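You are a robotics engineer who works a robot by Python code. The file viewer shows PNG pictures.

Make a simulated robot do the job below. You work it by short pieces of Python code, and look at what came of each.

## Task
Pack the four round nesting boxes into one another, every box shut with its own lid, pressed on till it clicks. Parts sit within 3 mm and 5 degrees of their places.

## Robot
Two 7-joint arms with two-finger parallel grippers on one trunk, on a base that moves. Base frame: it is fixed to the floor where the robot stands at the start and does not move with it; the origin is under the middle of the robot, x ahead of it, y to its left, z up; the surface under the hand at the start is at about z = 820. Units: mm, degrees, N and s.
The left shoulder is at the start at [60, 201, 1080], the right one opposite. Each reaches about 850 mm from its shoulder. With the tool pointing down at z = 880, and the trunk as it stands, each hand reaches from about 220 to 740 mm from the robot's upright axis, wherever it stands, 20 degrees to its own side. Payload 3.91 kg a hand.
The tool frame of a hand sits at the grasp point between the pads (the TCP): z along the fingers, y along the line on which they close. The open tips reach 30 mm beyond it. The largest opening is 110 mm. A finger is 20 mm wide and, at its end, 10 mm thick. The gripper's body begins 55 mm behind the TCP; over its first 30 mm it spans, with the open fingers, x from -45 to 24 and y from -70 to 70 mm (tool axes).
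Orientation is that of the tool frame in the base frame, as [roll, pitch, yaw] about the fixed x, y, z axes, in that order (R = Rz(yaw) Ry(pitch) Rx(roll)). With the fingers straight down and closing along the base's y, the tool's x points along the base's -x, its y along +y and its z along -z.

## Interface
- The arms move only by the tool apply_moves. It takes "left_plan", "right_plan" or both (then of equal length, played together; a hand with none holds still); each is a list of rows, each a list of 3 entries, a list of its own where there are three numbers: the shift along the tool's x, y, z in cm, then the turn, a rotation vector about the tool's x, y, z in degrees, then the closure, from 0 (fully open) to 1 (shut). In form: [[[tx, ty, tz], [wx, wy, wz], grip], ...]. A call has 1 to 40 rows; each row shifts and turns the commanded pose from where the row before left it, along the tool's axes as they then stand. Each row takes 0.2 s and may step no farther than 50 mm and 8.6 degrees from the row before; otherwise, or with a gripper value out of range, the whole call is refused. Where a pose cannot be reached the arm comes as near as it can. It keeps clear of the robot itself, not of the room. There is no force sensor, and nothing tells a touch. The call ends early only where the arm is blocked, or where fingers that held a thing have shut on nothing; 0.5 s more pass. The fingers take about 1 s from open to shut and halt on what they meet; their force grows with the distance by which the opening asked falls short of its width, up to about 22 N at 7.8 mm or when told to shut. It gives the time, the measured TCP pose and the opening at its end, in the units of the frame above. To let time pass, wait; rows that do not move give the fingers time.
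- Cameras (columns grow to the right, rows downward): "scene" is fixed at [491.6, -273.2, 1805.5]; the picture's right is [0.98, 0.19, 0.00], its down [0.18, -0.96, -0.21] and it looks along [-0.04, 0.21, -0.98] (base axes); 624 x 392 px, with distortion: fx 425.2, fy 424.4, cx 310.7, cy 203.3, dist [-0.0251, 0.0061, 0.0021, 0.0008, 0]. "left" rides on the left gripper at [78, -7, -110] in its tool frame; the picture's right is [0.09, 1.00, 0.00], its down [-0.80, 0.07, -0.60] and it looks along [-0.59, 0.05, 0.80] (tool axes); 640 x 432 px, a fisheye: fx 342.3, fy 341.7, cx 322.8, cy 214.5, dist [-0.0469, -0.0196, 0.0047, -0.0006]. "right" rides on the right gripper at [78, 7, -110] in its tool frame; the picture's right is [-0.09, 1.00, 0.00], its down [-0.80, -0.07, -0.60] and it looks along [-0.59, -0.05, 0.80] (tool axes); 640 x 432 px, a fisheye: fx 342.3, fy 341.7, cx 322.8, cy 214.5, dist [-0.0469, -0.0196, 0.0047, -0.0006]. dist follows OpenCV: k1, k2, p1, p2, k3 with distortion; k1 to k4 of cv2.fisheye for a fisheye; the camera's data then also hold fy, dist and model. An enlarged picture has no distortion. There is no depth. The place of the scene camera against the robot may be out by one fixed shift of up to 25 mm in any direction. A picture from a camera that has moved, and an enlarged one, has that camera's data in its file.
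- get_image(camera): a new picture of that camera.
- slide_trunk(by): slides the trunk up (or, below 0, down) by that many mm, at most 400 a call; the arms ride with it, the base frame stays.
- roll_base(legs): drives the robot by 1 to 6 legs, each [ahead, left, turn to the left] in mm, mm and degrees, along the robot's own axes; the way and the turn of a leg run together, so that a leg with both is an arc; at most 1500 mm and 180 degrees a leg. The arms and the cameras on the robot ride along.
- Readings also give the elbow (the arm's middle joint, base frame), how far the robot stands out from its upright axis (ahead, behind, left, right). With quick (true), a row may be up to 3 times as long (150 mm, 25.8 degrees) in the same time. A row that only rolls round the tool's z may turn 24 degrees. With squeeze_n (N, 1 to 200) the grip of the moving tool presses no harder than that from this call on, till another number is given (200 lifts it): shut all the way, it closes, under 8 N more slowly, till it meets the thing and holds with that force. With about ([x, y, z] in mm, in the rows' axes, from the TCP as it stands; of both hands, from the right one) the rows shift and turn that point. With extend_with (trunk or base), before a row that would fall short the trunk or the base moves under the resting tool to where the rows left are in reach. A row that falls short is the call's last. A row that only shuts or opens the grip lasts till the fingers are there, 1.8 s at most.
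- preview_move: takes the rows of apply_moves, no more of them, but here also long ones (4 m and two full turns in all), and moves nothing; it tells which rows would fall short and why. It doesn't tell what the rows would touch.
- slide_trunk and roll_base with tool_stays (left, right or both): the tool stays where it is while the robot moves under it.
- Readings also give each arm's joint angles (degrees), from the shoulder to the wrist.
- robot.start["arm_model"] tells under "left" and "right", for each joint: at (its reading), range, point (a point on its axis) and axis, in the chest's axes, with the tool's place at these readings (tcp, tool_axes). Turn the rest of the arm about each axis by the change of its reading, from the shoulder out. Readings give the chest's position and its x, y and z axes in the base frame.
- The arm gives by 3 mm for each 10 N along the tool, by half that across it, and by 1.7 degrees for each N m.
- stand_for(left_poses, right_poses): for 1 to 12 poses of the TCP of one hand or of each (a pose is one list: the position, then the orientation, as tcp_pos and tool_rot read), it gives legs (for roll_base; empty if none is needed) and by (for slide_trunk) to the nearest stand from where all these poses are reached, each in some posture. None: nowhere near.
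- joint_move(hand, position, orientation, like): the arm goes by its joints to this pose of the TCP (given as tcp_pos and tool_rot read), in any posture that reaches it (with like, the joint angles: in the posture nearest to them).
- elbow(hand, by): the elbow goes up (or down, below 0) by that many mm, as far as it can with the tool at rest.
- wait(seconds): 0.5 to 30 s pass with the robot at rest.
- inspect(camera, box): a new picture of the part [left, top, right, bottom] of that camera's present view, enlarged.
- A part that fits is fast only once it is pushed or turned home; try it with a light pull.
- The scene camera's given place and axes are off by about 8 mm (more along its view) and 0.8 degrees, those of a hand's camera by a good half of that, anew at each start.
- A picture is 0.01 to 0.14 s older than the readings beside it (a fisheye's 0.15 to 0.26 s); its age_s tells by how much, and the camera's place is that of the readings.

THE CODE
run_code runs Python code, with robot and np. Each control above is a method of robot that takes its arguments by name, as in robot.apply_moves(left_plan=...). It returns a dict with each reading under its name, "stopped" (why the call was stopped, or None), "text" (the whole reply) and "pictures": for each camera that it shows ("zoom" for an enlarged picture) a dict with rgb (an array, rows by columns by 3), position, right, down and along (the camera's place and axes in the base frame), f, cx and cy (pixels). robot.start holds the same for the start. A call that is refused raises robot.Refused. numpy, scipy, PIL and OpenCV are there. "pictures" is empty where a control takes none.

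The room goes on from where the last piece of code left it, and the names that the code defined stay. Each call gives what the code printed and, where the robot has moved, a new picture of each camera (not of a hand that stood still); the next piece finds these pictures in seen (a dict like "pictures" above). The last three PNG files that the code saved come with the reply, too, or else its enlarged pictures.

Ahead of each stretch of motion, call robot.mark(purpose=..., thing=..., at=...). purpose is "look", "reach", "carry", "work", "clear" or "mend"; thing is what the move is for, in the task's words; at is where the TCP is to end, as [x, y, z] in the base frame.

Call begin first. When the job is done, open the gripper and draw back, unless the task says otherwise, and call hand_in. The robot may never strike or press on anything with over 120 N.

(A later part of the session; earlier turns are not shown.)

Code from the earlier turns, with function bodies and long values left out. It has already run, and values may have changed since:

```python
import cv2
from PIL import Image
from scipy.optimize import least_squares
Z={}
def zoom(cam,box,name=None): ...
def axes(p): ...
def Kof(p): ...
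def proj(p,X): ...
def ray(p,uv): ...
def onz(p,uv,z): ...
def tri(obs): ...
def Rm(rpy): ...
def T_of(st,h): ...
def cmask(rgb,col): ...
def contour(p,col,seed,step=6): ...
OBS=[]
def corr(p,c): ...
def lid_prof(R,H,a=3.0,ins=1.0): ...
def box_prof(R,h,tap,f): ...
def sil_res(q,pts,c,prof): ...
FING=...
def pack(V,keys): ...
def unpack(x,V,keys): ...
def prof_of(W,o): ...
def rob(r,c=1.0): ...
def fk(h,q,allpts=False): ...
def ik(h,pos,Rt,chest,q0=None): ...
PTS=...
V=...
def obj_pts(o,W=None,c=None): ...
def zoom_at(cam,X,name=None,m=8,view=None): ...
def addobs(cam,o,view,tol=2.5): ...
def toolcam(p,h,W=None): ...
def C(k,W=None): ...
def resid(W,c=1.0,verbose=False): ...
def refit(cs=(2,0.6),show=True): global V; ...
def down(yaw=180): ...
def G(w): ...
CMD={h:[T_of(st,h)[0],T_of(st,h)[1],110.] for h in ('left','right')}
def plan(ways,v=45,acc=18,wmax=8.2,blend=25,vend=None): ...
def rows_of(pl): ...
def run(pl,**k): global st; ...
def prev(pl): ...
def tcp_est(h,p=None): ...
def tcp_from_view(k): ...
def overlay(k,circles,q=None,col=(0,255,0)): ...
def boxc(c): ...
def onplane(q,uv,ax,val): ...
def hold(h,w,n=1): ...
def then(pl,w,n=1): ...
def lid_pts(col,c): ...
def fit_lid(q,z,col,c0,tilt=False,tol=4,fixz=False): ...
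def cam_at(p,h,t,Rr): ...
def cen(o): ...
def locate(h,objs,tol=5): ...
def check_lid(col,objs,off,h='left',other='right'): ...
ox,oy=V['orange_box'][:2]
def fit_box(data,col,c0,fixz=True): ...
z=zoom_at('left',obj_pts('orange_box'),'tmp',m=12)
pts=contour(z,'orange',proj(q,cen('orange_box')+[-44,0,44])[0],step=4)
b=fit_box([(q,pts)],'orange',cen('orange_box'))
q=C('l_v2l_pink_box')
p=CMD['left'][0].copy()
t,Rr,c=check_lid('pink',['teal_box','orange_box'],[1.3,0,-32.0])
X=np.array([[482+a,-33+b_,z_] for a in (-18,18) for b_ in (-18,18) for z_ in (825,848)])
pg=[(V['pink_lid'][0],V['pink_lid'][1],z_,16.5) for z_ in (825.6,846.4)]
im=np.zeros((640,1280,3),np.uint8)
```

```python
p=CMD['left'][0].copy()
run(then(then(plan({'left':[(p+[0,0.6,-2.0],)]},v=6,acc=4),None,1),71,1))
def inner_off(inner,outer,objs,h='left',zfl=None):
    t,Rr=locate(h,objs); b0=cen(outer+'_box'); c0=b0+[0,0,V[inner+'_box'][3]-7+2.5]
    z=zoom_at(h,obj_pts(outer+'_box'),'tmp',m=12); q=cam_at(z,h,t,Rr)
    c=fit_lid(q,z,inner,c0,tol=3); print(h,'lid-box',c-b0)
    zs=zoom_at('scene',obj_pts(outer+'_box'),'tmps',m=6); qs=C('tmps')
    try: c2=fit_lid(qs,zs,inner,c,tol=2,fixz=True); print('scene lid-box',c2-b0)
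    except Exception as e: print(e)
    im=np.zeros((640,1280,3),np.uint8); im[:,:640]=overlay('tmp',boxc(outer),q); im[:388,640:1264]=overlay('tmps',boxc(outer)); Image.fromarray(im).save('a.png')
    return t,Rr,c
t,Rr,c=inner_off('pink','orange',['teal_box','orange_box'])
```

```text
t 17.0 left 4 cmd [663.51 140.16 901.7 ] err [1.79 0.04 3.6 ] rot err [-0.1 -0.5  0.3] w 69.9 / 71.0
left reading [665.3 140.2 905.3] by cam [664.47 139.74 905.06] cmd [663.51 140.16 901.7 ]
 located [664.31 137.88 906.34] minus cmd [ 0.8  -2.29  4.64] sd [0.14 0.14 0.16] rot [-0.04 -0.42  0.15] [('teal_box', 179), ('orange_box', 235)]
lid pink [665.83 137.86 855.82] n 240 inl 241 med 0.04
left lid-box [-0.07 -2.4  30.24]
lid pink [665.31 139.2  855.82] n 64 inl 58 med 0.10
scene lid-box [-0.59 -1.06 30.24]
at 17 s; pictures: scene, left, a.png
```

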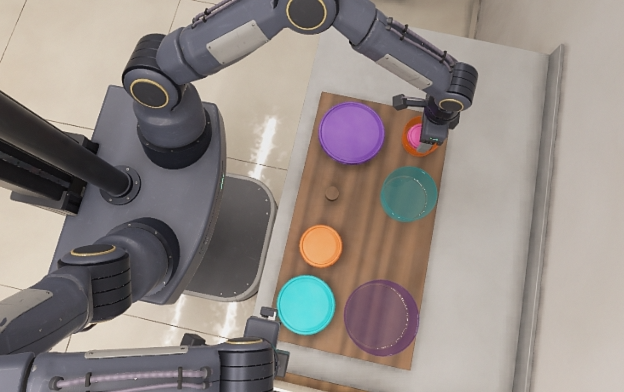

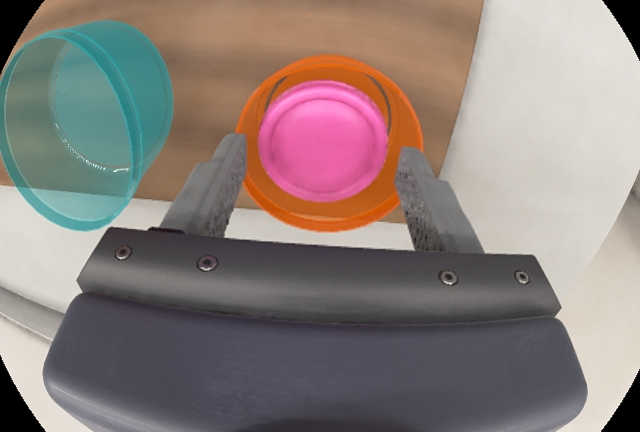

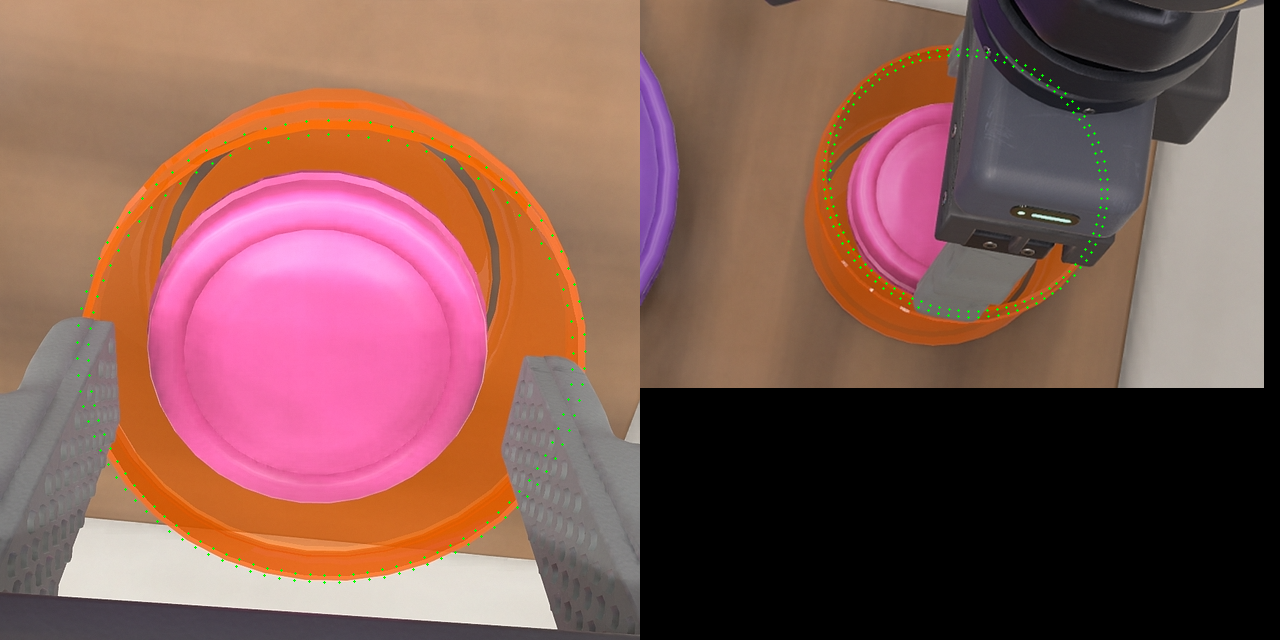

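```python
t,Rr=locate('left',['teal_box'])
z=zoom_at('left',obj_pts('orange_box'),'tmp',m=12); q=cam_at(z,'left',t,Rr)
pts=contour(z,'orange',proj(q,cen('orange_box')+[-44,0,44])[0],step=4)
b=fit_box([(q,pts)],'orange',cen('orange_box')); b2=fit_box([(q,pts)],'orange',cen('orange_box'),False)
c=fit_lid(q,z,'pink',c); print(c-b,c-b2); fit_lid(q,z,'pink',c,True)
def ring_fit(q,z,c0,r0,tol=3,test=None):
    hsv=cv2.cvtColor(z['rgb'],cv2.COLOR_RGB2HSV_FULL).astype(float)
    m=test(hsv); uv=np.argwhere(m)[:,::-1].astype(float); X=onz(q,uv,c0[2]); k=abs(np.hypot(*(X[:,:2]-c0[:2]).T)-r0)<tol; X=X[k]
    so=least_squares(lambda x:np.hypot(*(X[:,:2]-x[:2]).T)-x[2],np.r_[c0[:2],r0],loss='soft_l1'); print('ring',so.x,len(X),so.fun.std()); return so.x
ring_fit(q,z,b+[0,0,1],36,3,lambda h:(h[...,1]<190)&(h[...,2]<160)&(h[...,0]<40))
def locate_view(h,objs): 
    return locate(h,objs)
tr,Rrr=locate('right',['teal_lid','orange_lid','teal_box','purple_box'])
z=zoom_at('right',obj_pts('orange_box'),'tmp',m=6); q=cam_at(z,'right',tr,Rrr)
pts=contour(z,'orange',proj(q,cen('orange_box')+[-44,0,30])[0],step=4)
br=fit_box([(q,pts)],'orange',cen('orange_box')); cr=fit_lid(q,z,'pink',c,tol=1,fixz=True); print(cr-br)
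Image.fromarray(overlay('tmp',[(b[0],b[1],874.1,44.6),(c[0],c[1],c[2],33),(c[0],c[1],c[2]+9.8,29.6)],q)).save('a.png')
```

```text
left reading [665.3 140.2 905.3] by cam [664.47 139.74 905.06] cmd [663.51 140.16 901.7 ]
 located [663.86 139.06 906.79] minus cmd [ 0.35 -1.1   5.09] sd [0.24 0.2  0.27] rot [-0.1  -0.41  0.23] [('teal_box', 178)]
box orange [665.62 141.77 825.58] n 282 inl 223 med 0.11
box orange [665.55 141.75 825.71] n 282 inl 222 med 0.10
lid pink [665.38 138.99 856.27] n 240 inl 241 med 0.04
[-0.25 -2.77 30.68] [-0.17 -2.76 30.56]
lid pink [665.36 138.99 856.3    0.02   0.09] n 240 inl 241 med 0.04
ring [666.15 141.74  37.02] 2818 0.5450327731265102
right reading [ 416.5 -374.8 1093.6] by cam [ 416.34 -372.8  1093.68] cmd [ 417.7 -374.  1093.5]
 located [ 416.5  -373.48 1093.52] minus cmd [-1.2   0.52  0.02] sd [0.23 0.18 0.25] rot [0.06 0.03 0.05] [('teal_lid', 294), ('orange_lid', 248), ('teal_box', 195), ('purple_box', 136)]
box orange [665.05 142.12 825.58] n 156 inl 139 med 0.15
lid pink [664.76 138.92 856.27] n 95 inl 49 med 0.16
[-0.3  -3.2  30.68]
at 17 s; pictures: a.png
```

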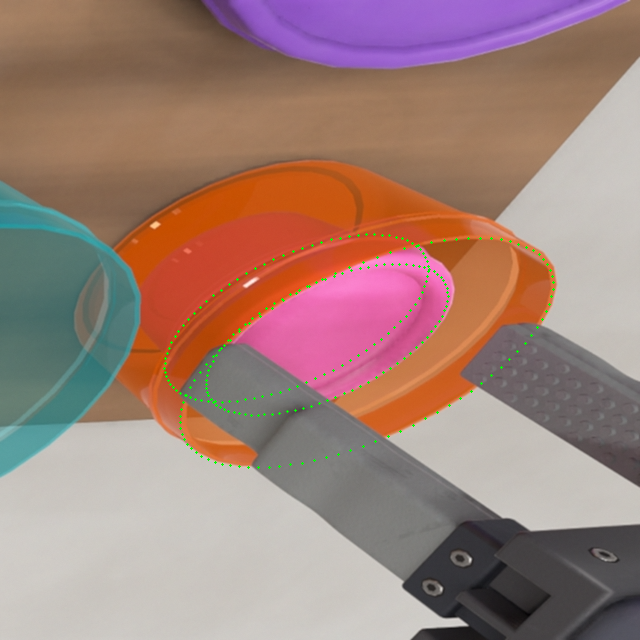

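```python
import inspect as _i
PADY=55.75
def resid(W,c=1.0,verbose=False):
    out=[];cache={}
    def cq(k):
        if k not in cache: cache[k]=C(k,W)
        return cache[k]
    for ob in OBS:
        if len(ob['pts'])<5: continue
        q=cq(ob['k']); v=W[ob['obj']]
        r=sil_res(q,ob['pts'],[v[0],v[1],W['z0'][0]+(W['lz'][0] if ob['obj'].endswith('lid') else 0)],prof_of(W,ob['obj']))
        if verbose: print(ob['k'],ob['obj'],len(r),'%.2f %.2f'%(np.median(r),np.median(abs(r))))
        out.append(rob(r,c)/0.3*np.sqrt(12/len(r)))
    for n,k,uv,sg in PTS:
        r=proj(cq(k),[W[n][0],W[n][1],W['z0'][0]+(1 if 'box' in n else 0)])[0]-uv
        out.append(r/sg)
    for k,h,(sx,sy),uv in FING:
        r=proj(toolcam(Z[k],h,W),np.array([sx*W['fw'][0],sy*PADY,30]))[0]-uv
        out.append(r/3)
    out+= [W['scene'][:3]/15,W['scene'][3:]/0.8,W['left'][:3]/4,W['left'][3:]/0.5,W['right'][:3]/4,W['right'][3:]/0.5,(W['lid'][1:]-3)/1]
    for k in W:
        if k[0]=='v': out+=[W[k][:3]/0.7,W[k][3:]/0.1]
    return np.concatenate(out)
def box_prof(R,h,tap,f):
    th=np.radians(np.arange(0,91,10)); Rb=R-0.3-tap*h; w=np.linspace(0,1,20)
    return np.r_[[[R,h-0.2],[R,h-4],[R+0.6,h-8.5],[R+0.6,h-9.5]],np.c_[(R-0.3)*(1-w)+Rb*w,(h-10)*(1-w)+f*w],np.c_[Rb-f+f*np.cos(th),f-f*np.sin(th)]]
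Vold=dict(V); refit(); print('cost',np.sum(resid(V,0.6)**2))
def pair(inner,outer,objs,h='left',upd=True):
    t,Rr=locate(h,objs); b0=cen(outer+'_box')
    z=zoom_at(h,obj_pts(outer+'_box'),'tmp',m=12); q=cam_at(z,h,t,Rr)
    pts=contour(z,outer,proj(q,b0+[-V[outer+'_box'][2]+1,0,V[outer+'_box'][3]-4])[0],step=4)
    b=fit_box([(q,pts)],outer,b0)
    c=fit_lid(q,z,inner,b+[0,0,V[inner+'_box'][3]-2]); print('inner-outer',c-b,'tcp-inner',t-c)
    if upd: V[outer+'_box']=np.r_[b[:2],V[outer+'_box'][2:]]
    Image.fromarray(overlay('tmp',boxc(outer),q)).save('a.png')
    return t,Rr,c,b
t,Rr,c,b=pair('pink','orange',['teal_box'])
print('tips-rim',t[2]-30-b[2]-V['orange_box'][3])
```

```text
scene [-21.72 -10.12  -6.61  -0.42   0.36  -0.32] [2.06 1.66 1.22 0.09 0.12 0.09]
left [ 0.41  4.87  3.63 -0.42 -0.26 -0.01] [0.28 0.3  0.39 0.09 0.08 0.08]
right [ 0.35 -2.41 -2.42 -0.26  0.11  0.02] [0.33 0.32 0.4  0.1  0.09 0.09]
z0 [827.47] [0.87]
lid [9.94 2.32] [0.33 0.51]
box [ 0.04 10.03] [0.   0.67]
fw [9.62] [0.12]
pink_lid [481.18 -33.44  32.84] [0.49 0.39 0.07]
orange_lid [ 478.11 -160.15   48.79] [0.49 0.39 0.1 ]
teal_lid [ 469.88 -294.8    64.74] [0.55 0.51 0.12]
purple_lid [499.9  123.8   80.52] [0.61 0.54 0.15]
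pink_box [552.83  -1.12  28.83  32.86] [0.56 0.43 0.08 0.4 ]
orange_box [665.29 140.02  44.71  48.89] [0.77 0.64 0.12 0.41]
teal_box [651.2   -9.55  60.9   65.08] [0.67 0.5  0.13 0.44]
purple_box [ 629.03 -288.38   76.9    80.9 ] [0.68 0.56 0.15 0.49]
cFL [737.31 218.4 ] [1.02 0.86]
cNL [408.16 225.6 ] [0.74 0.86]
cNR [ 393.3  -382.17] [0.71 0.78]
cFR [ 723.48 -389.55] [1.28 1.16]
lz [13.87] [0.42]
v0l [ 0.16 -1.26  0.63 -0.02  0.03 -0.04] [0.51 0.53 0.45 0.07 0.06 0.06]
v0r [ 0.54  0.98 -0.12 -0.02 -0.02  0.08] [0.46 0.47 0.46 0.08 0.07 0.07]
v1l [-0.42 -0.11 -0.2   0.06 -0.06  0.11] [0.43 0.52 0.41 0.07 0.06 0.06]
v1r [ 0.06  0.37 -1.16 -0.07  0.06 -0.07] [0.54 0.52 0.5  0.08 0.07 0.07]
v2l [-0.29 -0.04  0.84  0.02 -0.02 -0.04] [0.39 0.46 0.47 0.08 0.07 0.06]
cost 278.660527557165
left reading [665.3 140.2 905.3] by cam [664.47 139.74 905.06] cmd [663.51 140.16 901.7 ]
 located [664.08 138.93 907.18] minus cmd [ 0.58 -1.24  5.48] sd [0.23 0.2  0.27] rot [-0.11 -0.41  0.23] [('teal_box', 175)]
box orange [664.95 141.6  827.47] n 281 inl 224 med 0.22
lid pink [664.6  138.77 858.53] n 241 inl 242 med 0.04
inner-outer [-0.35 -2.83 31.07] tcp-inner [-0.52  0.15 48.64]
tips-rim 0.8195892718451674
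at 17 s; pictures: a.png
```

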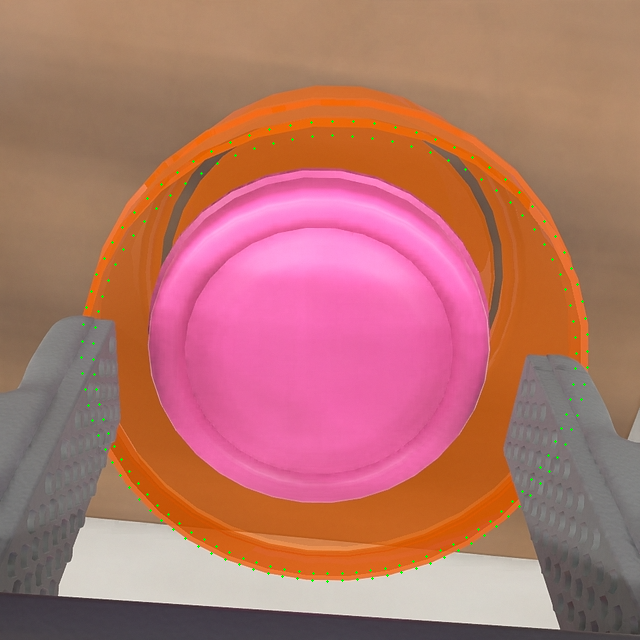

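```python
p=CMD['left'][0].copy(); Rc_=CMD['left'][1]
robot.mark(purpose='mend',thing='pink box',at=[float(b[0]),float(b[1]),899])
def P_(dx,dy,z,w): return [np.array([p[0]+dx,p[1]+dy,z]),Rc_,float(w)]
run({'left':[P_(0,0,906,71),P_(0,0,909,71),P_(0,0,909,24),P_(0,0,905,24),P_(0,0,900,24),P_(0,0,896.9,24)]})
t,Rr,c,b=pair('pink','orange',['teal_box'])
```

```text
t 19.2 left 6 cmd [663.51 140.16 896.9 ] err [ 1.19 -0.06 -0.5 ] rot err [ 0.1 -0.1  0.3] w 24.3 / 24.0
left reading [664.7 140.1 896.4] by cam [663.49 139.75 898.56] cmd [663.51 140.16 896.9 ]
 located [663.27 139.68 900.3 ] minus cmd [-0.23 -0.48  3.4 ] sd [0.23 0.19 0.26] rot [ 0.01 -0.09  0.2 ] [('teal_box', 165)]
box orange [664.29 142.61 827.47] n 250 inl 174 med 0.32
lid pink [663.83 139.76 859.02] n 189 inl 190 med 0.04
inner-outer [-0.47 -2.86 31.55] tcp-inner [-0.55 -0.07 41.29]
at 19 s; pictures: scene, left, a.png
```

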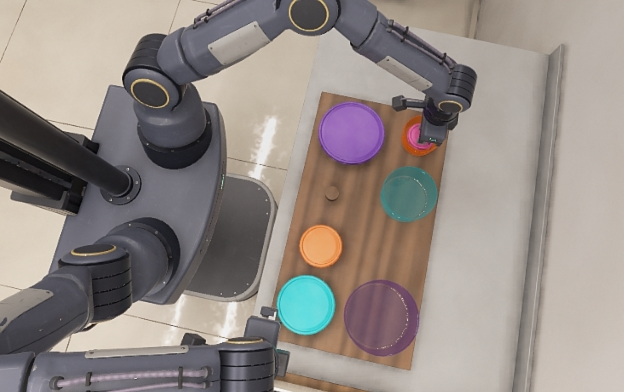

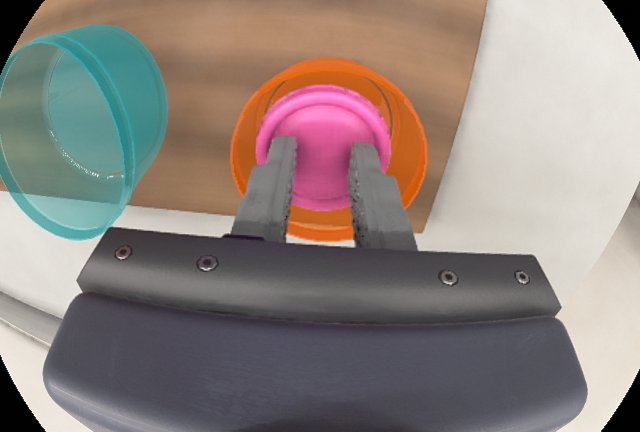

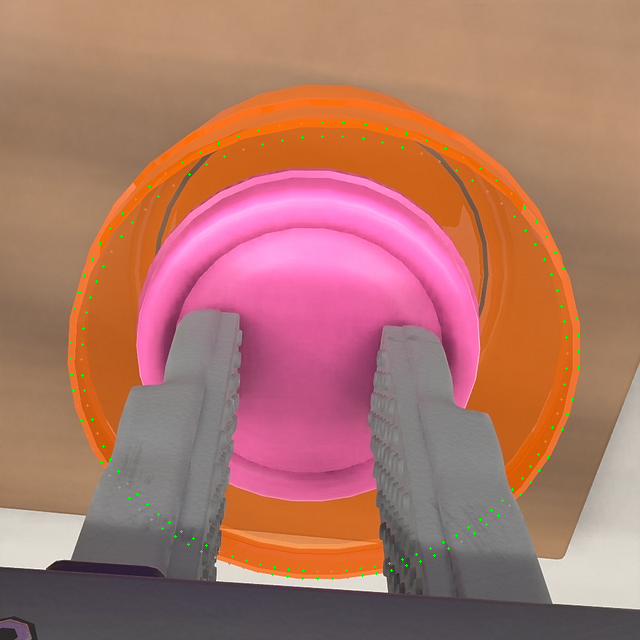

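```python
run({'left':[P_(0,0,894.9,24),P_(0,0,894.9,24),P_(0.1,1.0,894.9,24),P_(0.2,2.1,894.9,24),P_(0.3,3.2,894.9,24)]})
t,Rr,c,b=pair('pink','orange',['teal_box'])
```

```text
t 20.5 left 5 cmd [663.81 143.36 894.9 ] err [ 0.39 -1.16  2.4 ] rot err [-0.1 -0.1  0.3] w 24.4 / 24.0
left reading [664.2 142.2 897.3] by cam [665.06 141.01 897.12] cmd [663.81 143.36 894.9 ]
 located [663.76 140.66 898.61] minus cmd [-0.04 -2.7   3.71] sd [0.23 0.2  0.26] rot [-0.14 -0.08  0.27] [('teal_box', 186)]
box orange [664.08 142.65 827.47] n 248 inl 189 med 0.29
lid pink [664.26 140.5  858.51] n 185 inl 186 med 0.04
inner-outer [ 0.17 -2.14 31.04] tcp-inner [-0.5   0.15 40.1 ]
at 21 s; pictures: scene, a.png
```

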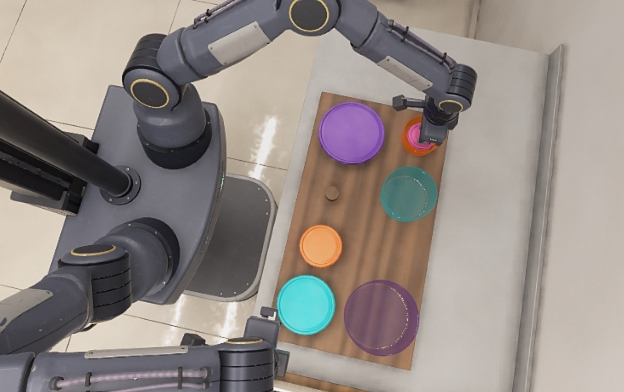

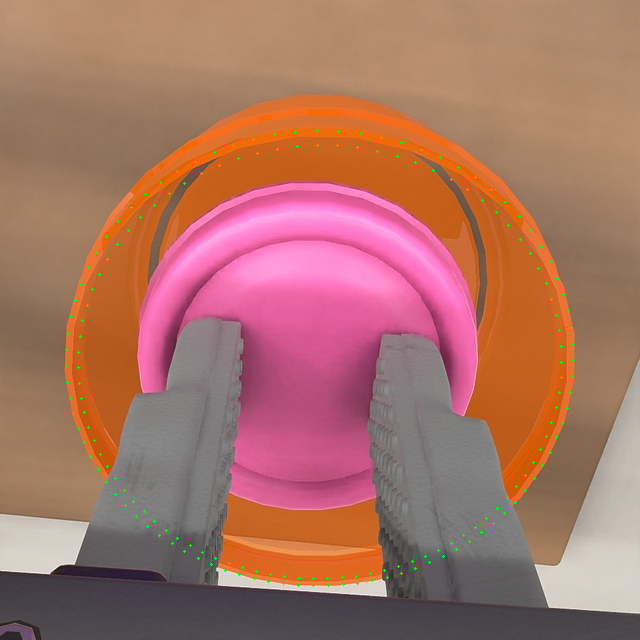

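```python
run({'left':[P_(0.2,4.3,894.9,24),P_(0.1,5.3,894.9,24)]})
t,Rr,c,b=pair('pink','orange',['teal_box'])
```

```text
t 21.1 left 2 cmd [663.61 145.46 894.9 ] err [ 0.49 -1.26  1.2 ] rot err [-0.1 -0.2  0.3] w 24.4 / 24.0
left reading [664.1 144.2 896.1] by cam [664.51 142.92 897.79] cmd [663.61 145.46 894.9 ]
 located [664.07 141.77 898.78] minus cmd [ 0.47 -3.69  3.88] sd [0.23 0.2  0.26] rot [-0.14 -0.07  0.28] [('teal_box', 186)]
box orange [664.05 142.85 827.47] n 250 inl 189 med 0.31
lid pink [664.56 141.6  858.72] n 185 inl 186 med 0.05
inner-outer [ 0.51 -1.24 31.25] tcp-inner [-0.48  0.17 40.06]
at 21 s; pictures: scene, a.png
```

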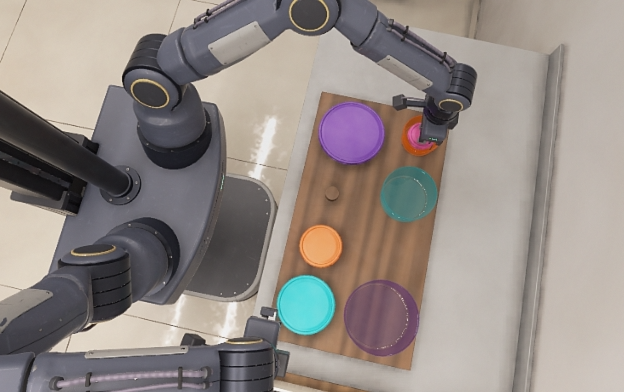

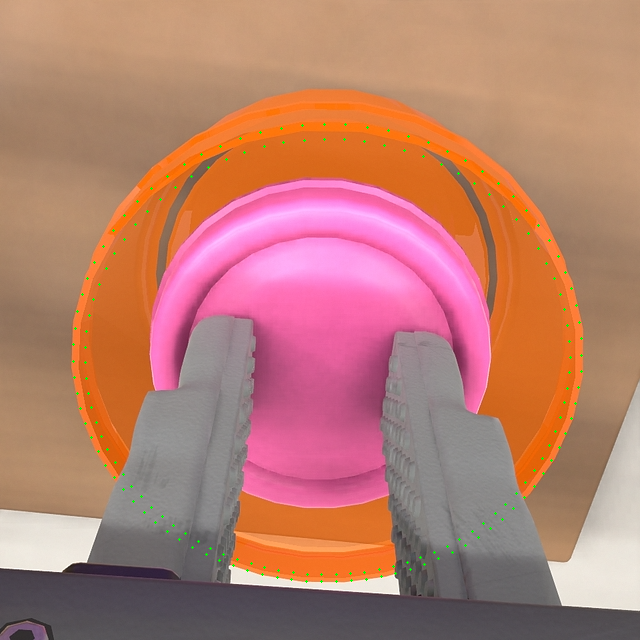

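```python
run({'left':[P_(-0.2,6.5,894.9,24)]})
t,Rr,c,b=pair('pink','orange',['teal_box'])
if np.hypot(*(c-b)[:2])<1.2:
    CMD['left'][0]=CMD['left'][0]+np.array([0,-1.2,2.6]); p=CMD['left'][0].copy(); x,y=V['orange_lid'][:2]
    robot.mark(purpose='reach',thing='orange lid',at=[float(x),float(y),877])
    pl=plan({'left':[([p[0],p[1],952],None,40),([x+25,y+40,945],None,110),([x,y,915],),([x,y,890],)]},v=45,acc=14,vend=10,blend=22)
    run(pl)
    t,Rr=locate('left',['orange_lid','teal_lid'])
    zs=zoom_at('scene',obj_pts('orange_box'),'tmps',m=6); qs=C('tmps')
    bs=fit_box([(qs,contour(zs,'orange',proj(qs,cen('orange_box')+[-43,0,40])[0],step=4))],'orange',cen('orange_box'))
    cs=fit_lid(qs,zs,'pink',c,tol=1,fixz=True); print(cs-bs)
    Image.fromarray(overlay('tmps',boxc('orange'))).save('a.png')
```

```text
t 21.6 left 1 cmd [663.31 146.66 894.9 ] err [ 1.29 -1.26  2.5 ] rot err [-0.1 -0.2  0.3] w 24.4 / 24.0
left reading [664.6 145.4 897.4] by cam [664.93 146.46 897.44] cmd [663.31 146.66 894.9 ]
 located [664.1  143.3  898.73] minus cmd [ 0.79 -3.36  3.83] sd [0.23 0.2  0.27] rot [-0.18 -0.17  0.22] [('teal_box', 187)]
box orange [664.21 142.98 827.47] n 249 inl 182 med 0.31
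lid pink [664.65 143.1  858.7 ] n 184 inl 185 med 0.04
inner-outer [ 0.44  0.12 31.24] tcp-inner [-0.55  0.2  40.02]
t 24.8 left 14 cmd [ 478.11 -160.15  890.  ] err [ 1.19 -0.05 -3.3 ] rot err [-0.1 -0.4  0.5] w 110.1 / 110.0
left reading [ 479.3 -160.2  886.7] by cam [ 479.18 -160.38  887.69] cmd [ 478.11 -160.15  890.  ]
 located [ 479.58 -159.72  887.66] minus cmd [ 1.46  0.43 -2.34] sd [0.11 0.1  0.14] rot [-0.16 -0.43  0.45] [('orange_lid', 297), ('teal_lid', 130)]
box orange [664.03 143.19 827.47] n 211 inl 188 med 0.11
lid pink [664.07 145.95 858.7 ] n 145 inl 122 med 0.07
[ 0.04  2.76 31.24]
at 25 s; pictures: scene, left, a.png
```

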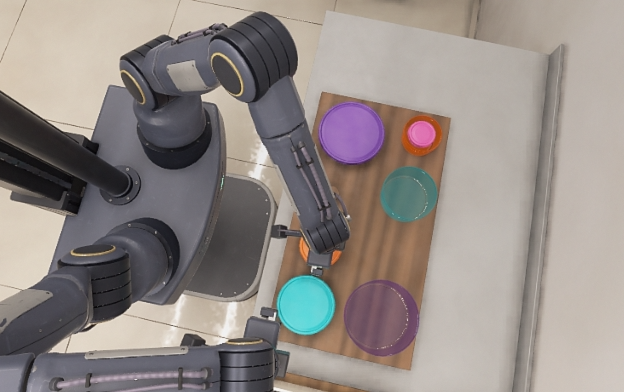

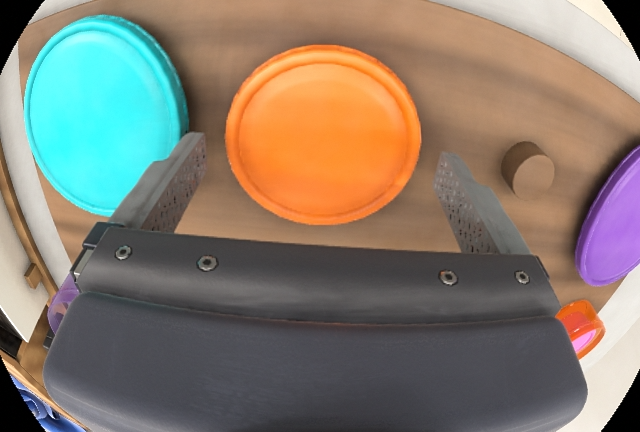

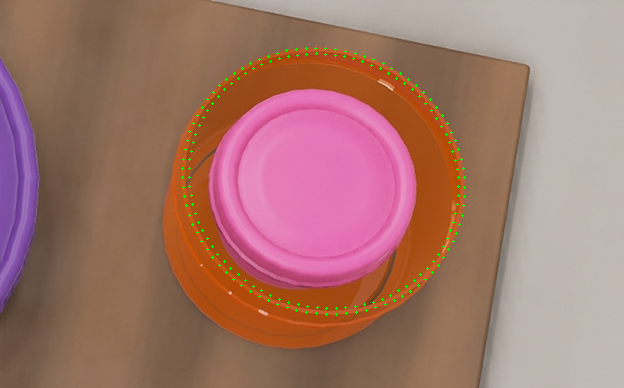

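```python
tr,Rrr=locate('right',['teal_lid','purple_box'])
z=zoom_at('right',obj_pts('orange_box'),'tmp',m=6); q=cam_at(z,'right',tr,Rrr)
im1=overlay('tmp',[(bs[0],bs[1],876.4,44.6),(cs[0],cs[1],cs[2]+7.6,31.8)],q)
im2=overlay('tmps',[(bs[0],bs[1],876.4,44.6),(bs[0],bs[1],cs[2]+7.6,31.8),(bs[0],bs[1],cs[2],32.9)])
Image.fromarray(im1).save('a.png');Image.fromarray(cv2.resize(im2,None,fx=2,fy=2,interpolation=cv2.INTER_CUBIC)).save('b.png')
```

```text
right reading [ 416.7 -375.3 1093.6] by cam [ 416.53 -373.27 1093.67] cmd [ 417.7 -374.  1093.5]
 located [ 416.45 -374.37 1093.69] minus cmd [-1.25 -0.37  0.19] sd [0.31 0.33 0.33] rot [ 0.17 -0.01  0.1 ] [('teal_lid', 294), ('purple_box', 137)]
at 25 s; pictures: a.png, b.png
```

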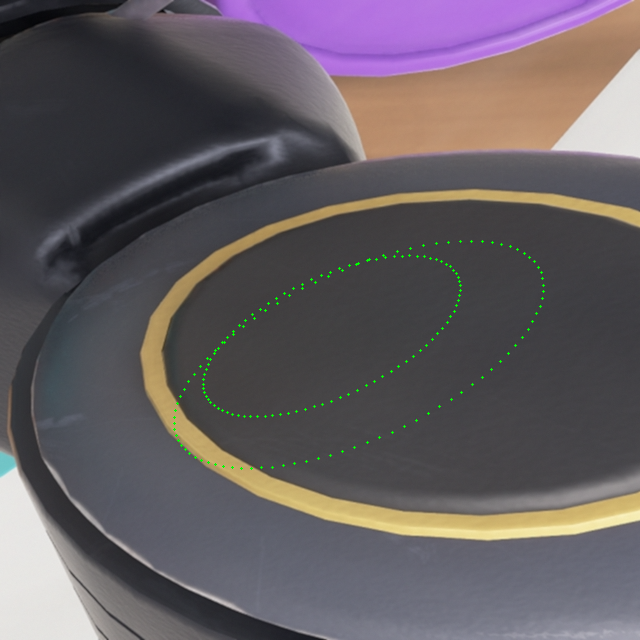

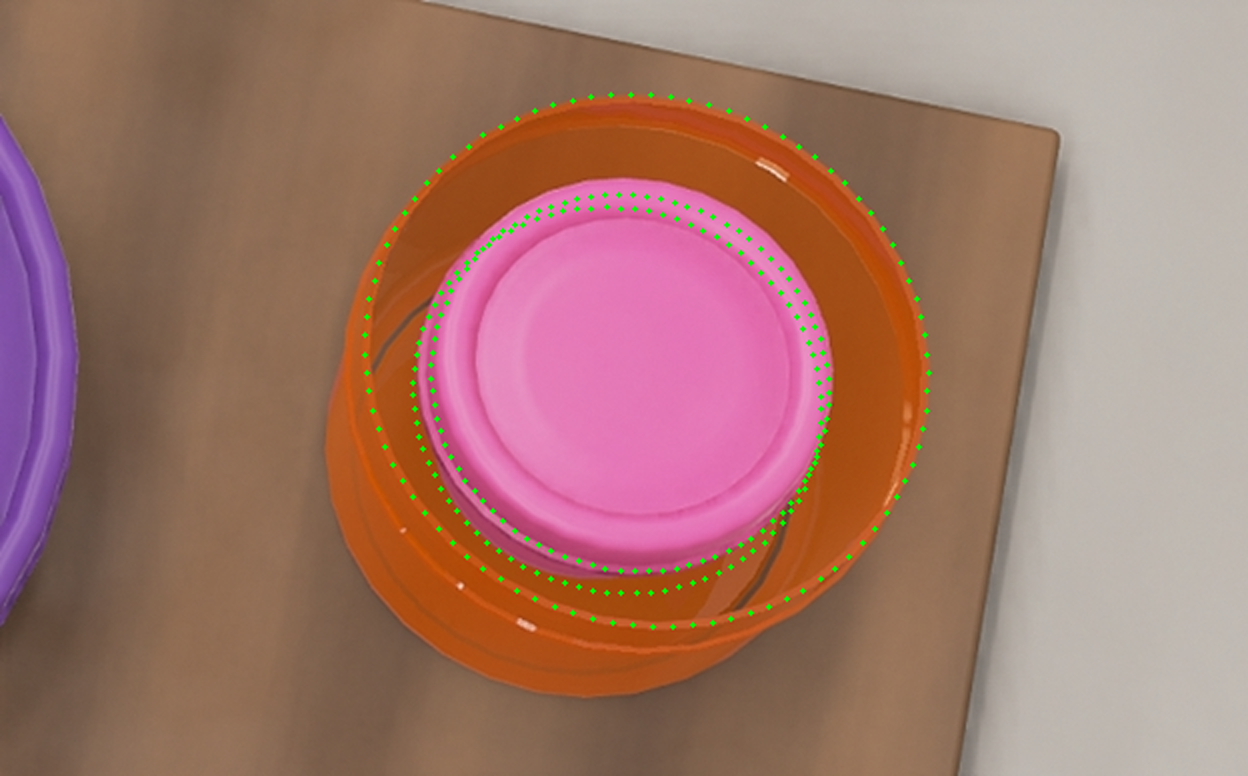

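```python
V['orange_box']=np.r_[bs[:2],V['orange_box'][2:]]
p=CMD['left'][0].copy()
robot.mark(purpose='mend',thing='pink box',at=[float(bs[0]),float(bs[1]),898])
pl=plan({'left':[([p[0]+15,p[1]+25,940],None,95),([655,135,945],None,24),([663.6,146,925],),([663.6,144.5,897.7],)]},v=45,acc=14,vend=7,blend=20)
run(pl)
t,Rr,c,b=pair('pink','orange',['teal_box'])
```

```text
t 28.1 left 15 cmd [663.6 144.5 897.7] err [ 2.   2.9 -1.6] rot err [-0.1 -0.2  0.2] w 24.2 / 24.0
left reading [665.6 147.4 896.1] by cam [664.69 144.36 897.48] cmd [663.6 144.5 897.7]
 located [664.25 145.56 898.7 ] minus cmd [0.65 1.06 1.  ] sd [0.24 0.2  0.27] rot [-0.14 -0.21  0.23] [('teal_box', 188)]
box orange [664.32 142.8  827.47] n 250 inl 184 med 0.30
lid pink [664.06 145.98 858.68] n 186 inl 187 med 0.04
inner-outer [-0.27  3.19 31.22] tcp-inner [ 0.19 -0.42 40.02]
at 28 s; pictures: scene, left, a.png
```

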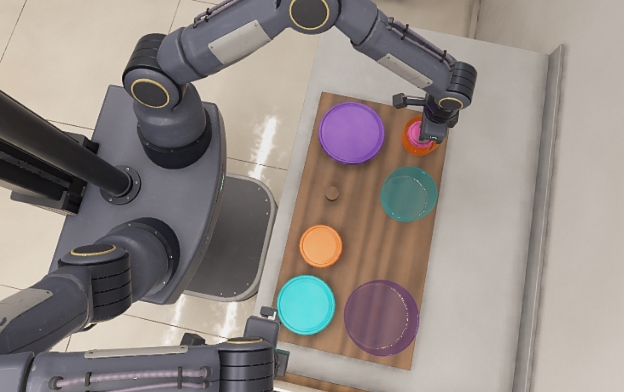

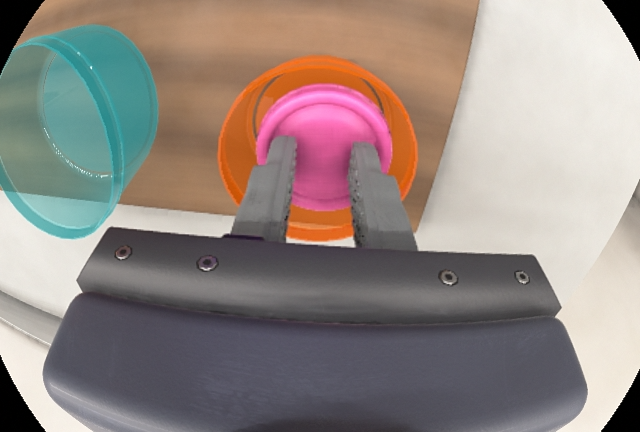

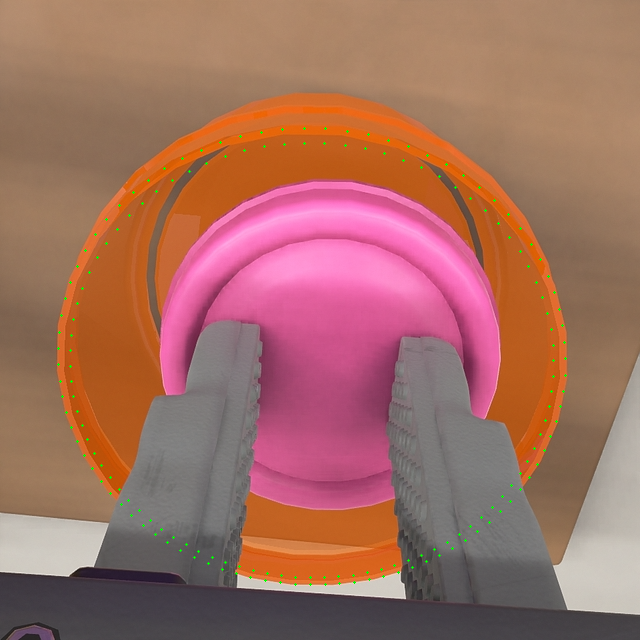

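```python
p=CMD['left'][0].copy(); Rc_=CMD['left'][1]
run({'left':[P_(0,-1.1,897.7,24),P_(0,-2.2,897.7,24),P_(0,-3.3,897.7,24)]})
t,Rr,c,b=pair('pink','orange',['teal_box'])
if abs((c-b)[1])<1.6:
    run({'left':[P_(0,-3.3,899.7,24),P_(0,-3.3,904,24)]})
    t,Rr,c,b=pair('pink','orange',['teal_box'])
```

```text
t 29.0 left 3 cmd [663.6 141.2 897.7] err [1.8 3.1 0.5] rot err [ 0.  -0.2  0.2] w 24.2 / 24.0
left reading [665.4 144.3 898.2] by cam [664.22 144.22 898.72] cmd [663.6 141.2 897.7]
 located [664.53 144.6  898.77] minus cmd [0.93 3.4  1.07] sd [0.24 0.2  0.27] rot [ 0.06 -0.23  0.27] [('teal_box', 193)]
box orange [664.36 142.79 827.47] n 251 inl 187 med 0.31
lid pink [664.33 145.17 858.73] n 187 inl 188 med 0.04
inner-outer [-0.03  2.38 31.27] tcp-inner [ 0.19 -0.57 40.03]
at 29 s; pictures: scene, a.png
```

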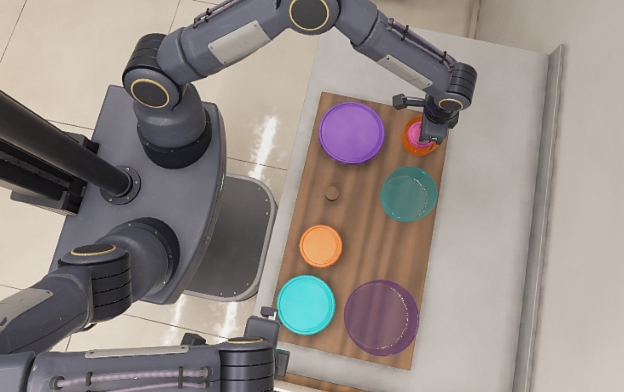

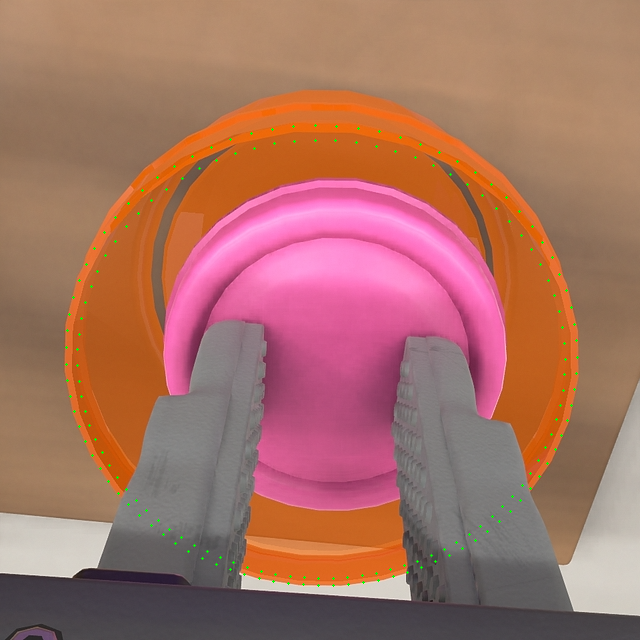

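```python
run({'left':[P_(0,-4.7,897.7,24),P_(0,-6.0,897.7,24)]})
t,Rr,c,b=pair('pink','orange',['teal_box'])
lag=6.0-(3.19-(c-b)[1]); print('lag',lag)
if abs((c-b)[1])<1.2:
    yb=-6.0+lag-(c-b)[1]
    run({'left':[P_(0,yb,897.7,24),P_(0,yb,899.7,24),P_(0,yb,905,24)]})
    t,Rr,c,b=pair('pink','orange',['teal_box'])
```

```text
t 29.7 left 2 cmd [663.6 138.5 897.7] err [ 1.4  1.4 -0.2] rot err [ 0.2 -0.1  0.3] w 24.2 / 24.0
left reading [665.  139.9 897.5] by cam [665.39 139.57 897.75] cmd [663.6 138.5 897.7]
 located [664.71 141.5  898.87] minus cmd [1.11 3.   1.17] sd [0.23 0.19 0.26] rot [ 0.16 -0.18  0.28] [('teal_box', 187)]
box orange [664.35 142.54 827.47] n 251 inl 183 med 0.32
lid pink [664.5  142.13 858.81] n 186 inl 187 med 0.04
inner-outer [ 0.14 -0.41 31.34] tcp-inner [ 0.21 -0.63 40.06]
lag 2.3966135145733722
t 30.7 left 3 cmd [663.6  141.31 905.  ] err [-1.1   1.39 -5.2 ] rot err [-0.2 -0.1  0.3] w 24.2 / 24.0
left reading [662.5 142.7 899.8] by cam [664.67 142.52 901.52] cmd [663.6  141.31 905.  ]
 located [663.52 141.96 900.5 ] minus cmd [-0.08  0.65 -4.5 ] sd [0.23 0.2  0.27] rot [-0.2  -0.11  0.28] [('teal_box', 184)]
box orange [664.18 142.59 827.47] n 252 inl 188 med 0.29
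lid pink [663.48 141.56 858.83] n 190 inl 191 med 0.05
inner-outer [-0.7  -1.03 31.36] tcp-inner [ 0.04  0.4  41.68]
at 31 s; pictures: scene, left, a.png
```

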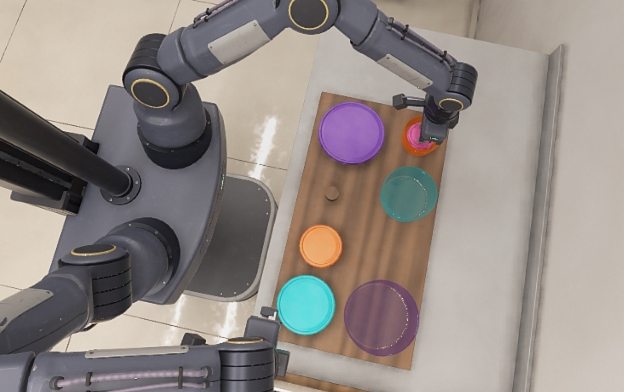

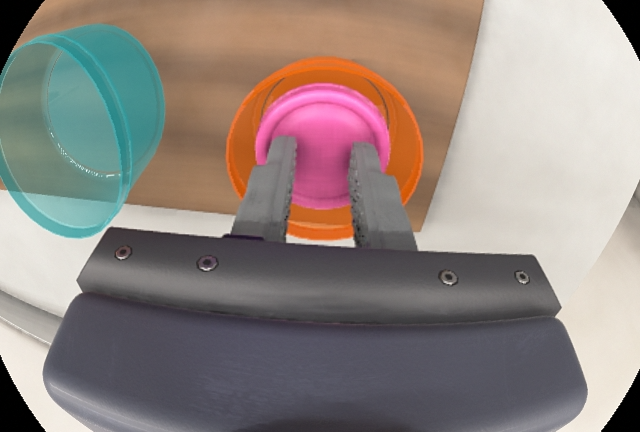

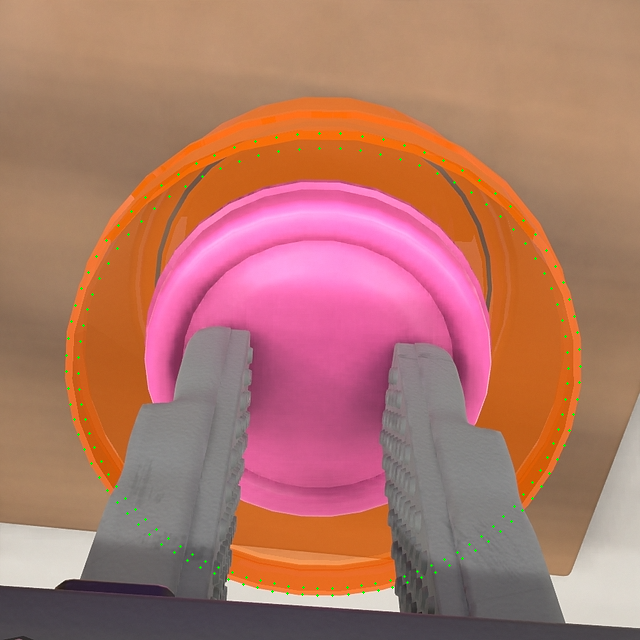

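```python
p=CMD['left'][0].copy(); x,y=V['orange_lid'][:2]
robot.mark(purpose='reach',thing='orange lid',at=[float(x),float(y),876])
pl=plan({'left':[([p[0],p[1],925],None,24),([p[0]-5,p[1]-5,952],None,30),([x+25,y+40,945],None,107),([x-1.4,y-0.4,915],),([x-1.4,y-0.4,878],)]},v=45,acc=14,vend=9,blend=22)
run(pl)
t,Rr=locate('left',['orange_lid','teal_lid']); print('tcp-lid',t-cen('orange_lid'))
zs=zoom_at('scene',obj_pts('orange_box'),'tmps',m=6); qs=C('tmps')
bs=fit_box([(qs,contour(zs,'orange',proj(qs,cen('orange_box')+[-43,0,40])[0],step=4))],'orange',cen('orange_box'))
cs=fit_lid(qs,zs,'pink',c,tol=1,fixz=True); print(cs-bs)
Image.fromarray(overlay('tmps',boxc('orange'))).save('a.png')
```

```text
t 33.9 left 14 cmd [ 476.71 -160.55  878.  ] err [ 1.79  0.05 -3.4 ] rot err [-0.1 -0.5  0.4] w 107.5 / 107.0
left reading [ 478.5 -160.5  874.6] by cam [ 478.67 -160.76  875.38] cmd [ 476.71 -160.55  878.  ]
 located [ 478.65 -159.98  877.82] minus cmd [ 1.93  0.57 -0.18] sd [0.11 0.09 0.13] rot [-0.15 -0.42  0.4 ] [('orange_lid', 292), ('teal_lid', 120)]
tcp-lid [ 0.53  0.17 36.48]
box orange [664.07 142.79 827.47] n 212 inl 187 med 0.11
lid pink [663.55 141.35 858.83] n 145 inl 123 med 0.07
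[-0.52 -1.44 31.36]
at 34 s; pictures: scene, left, a.png
```

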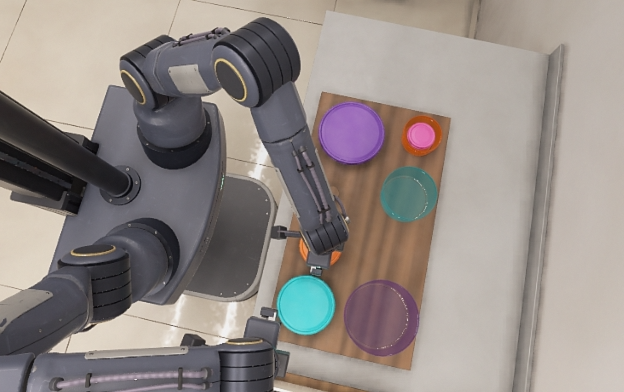

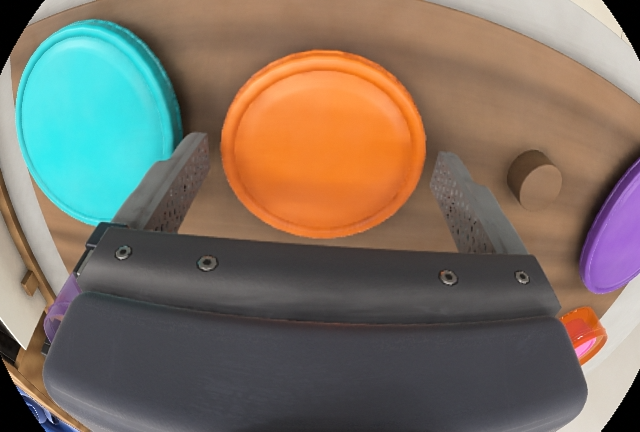

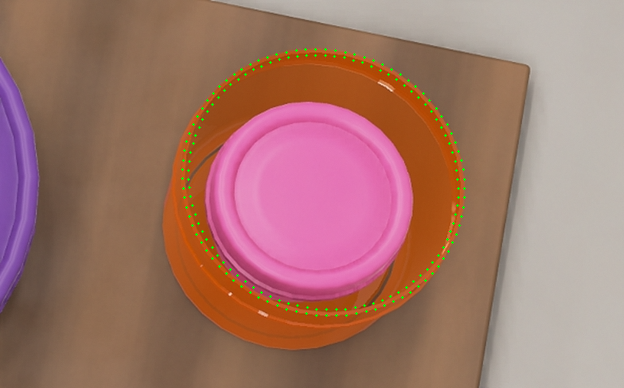

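```python
V['orange_box']=np.r_[(bs[:2]+b[:2])/2,V['orange_box'][2:]]
p=CMD['left'][0].copy()
run(then({'left':[P_(-0.3,0,875.8,107)]},0,1))
def held(col,h='left',off=(0,0,-34.5)):
    t,Rr=CMD[h][:2]; c0=t+np.array(off)
    z=zoom_at(h,lid_pts(col,c0),'hold',m=20); q=cam_at(z,h,t,Rr)
    c=fit_lid(q,z,col,c0,True); print('lid rel tcp',c[:3]-t); Image.fromarray(z['rgb']).save('a.png'); return c[:3]-t
off=held('orange')
```

```text
t 35.2 left 2 cmd [ 476.41 -160.55  875.8 ] err [ 1.69  1.25 -3.2 ] rot err [ 0.  -0.2  0.3] w 97.1 / 0.0
lid orange [ 476.12 -160.67  843.49    0.05   -0.08] n 301 inl 302 med 0.07
lid rel tcp [ -0.29  -0.12 -32.31]
at 35 s; pictures: scene, left, a.png
```

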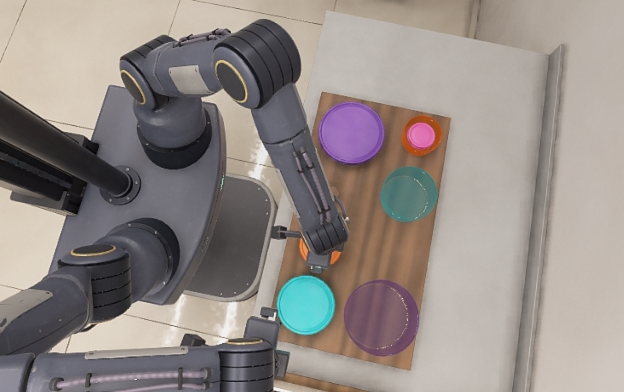

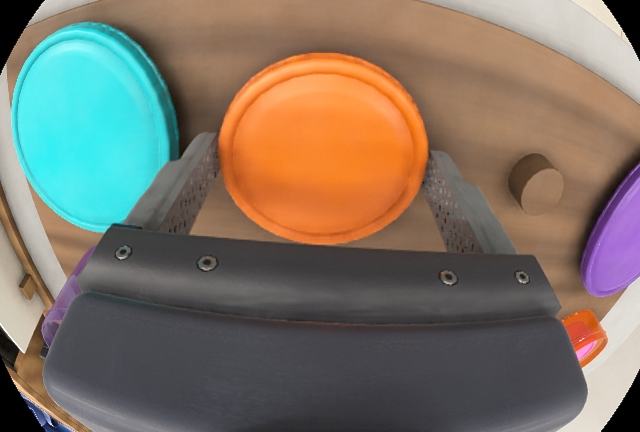

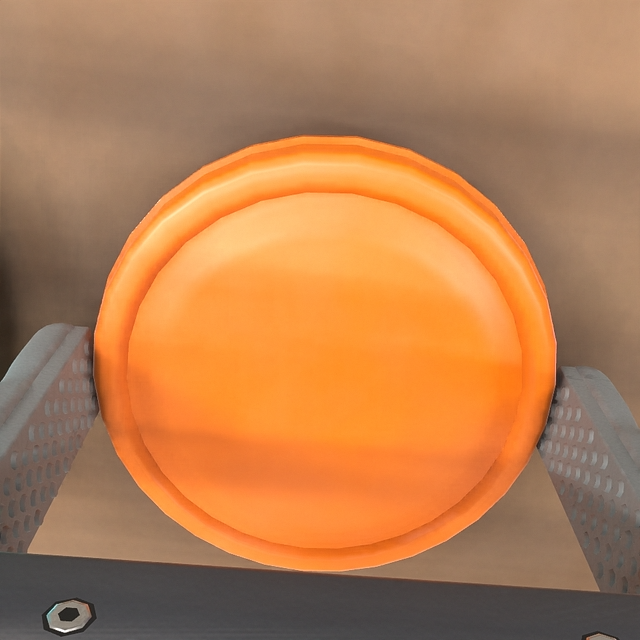

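```python
p=CMD['left'][0].copy(); ox,oy=V['orange_box'][:2]
robot.mark(purpose='carry',thing='orange lid',at=[float(ox),float(oy),902])
pl=plan({'left':[([p[0],p[1],905],),([p[0]+25,p[1]+40,948],),([ox-5,oy-8,948],),([ox-0.3,oy-0.4,935],),([ox-0.3,oy-0.4,911.5],)]},v=45,acc=14,vend=7,blend=18)
run(pl)
t,Rr,c=check_lid('orange',['teal_box'],off); print('lid-box',c-cen('orange_box'))
```

```text
t 38.6 left 15 cmd [663.83 142.29 911.5 ] err [ 0.17  1.61 -3.9 ] rot err [-0.1 -0.2  0.3] w 97.1 / 0.0
left reading [664.  143.9 907.6] by cam [663.9  142.46 907.6 ] cmd [663.83 142.29 911.5 ]
 located [664.31 143.9  910.01] minus cmd [ 0.48  1.61 -1.49] sd [0.24 0.2  0.28] rot [-0.12 -0.23  0.36] [('teal_box', 177)]
lid orange [664.07 143.69 877.74] n 323 inl 312 med 0.07
lid-tcp [ -0.24  -0.22 -32.27]
lid-box [-0.05  1.   50.28]
at 39 s; pictures: scene, left, a.png
```

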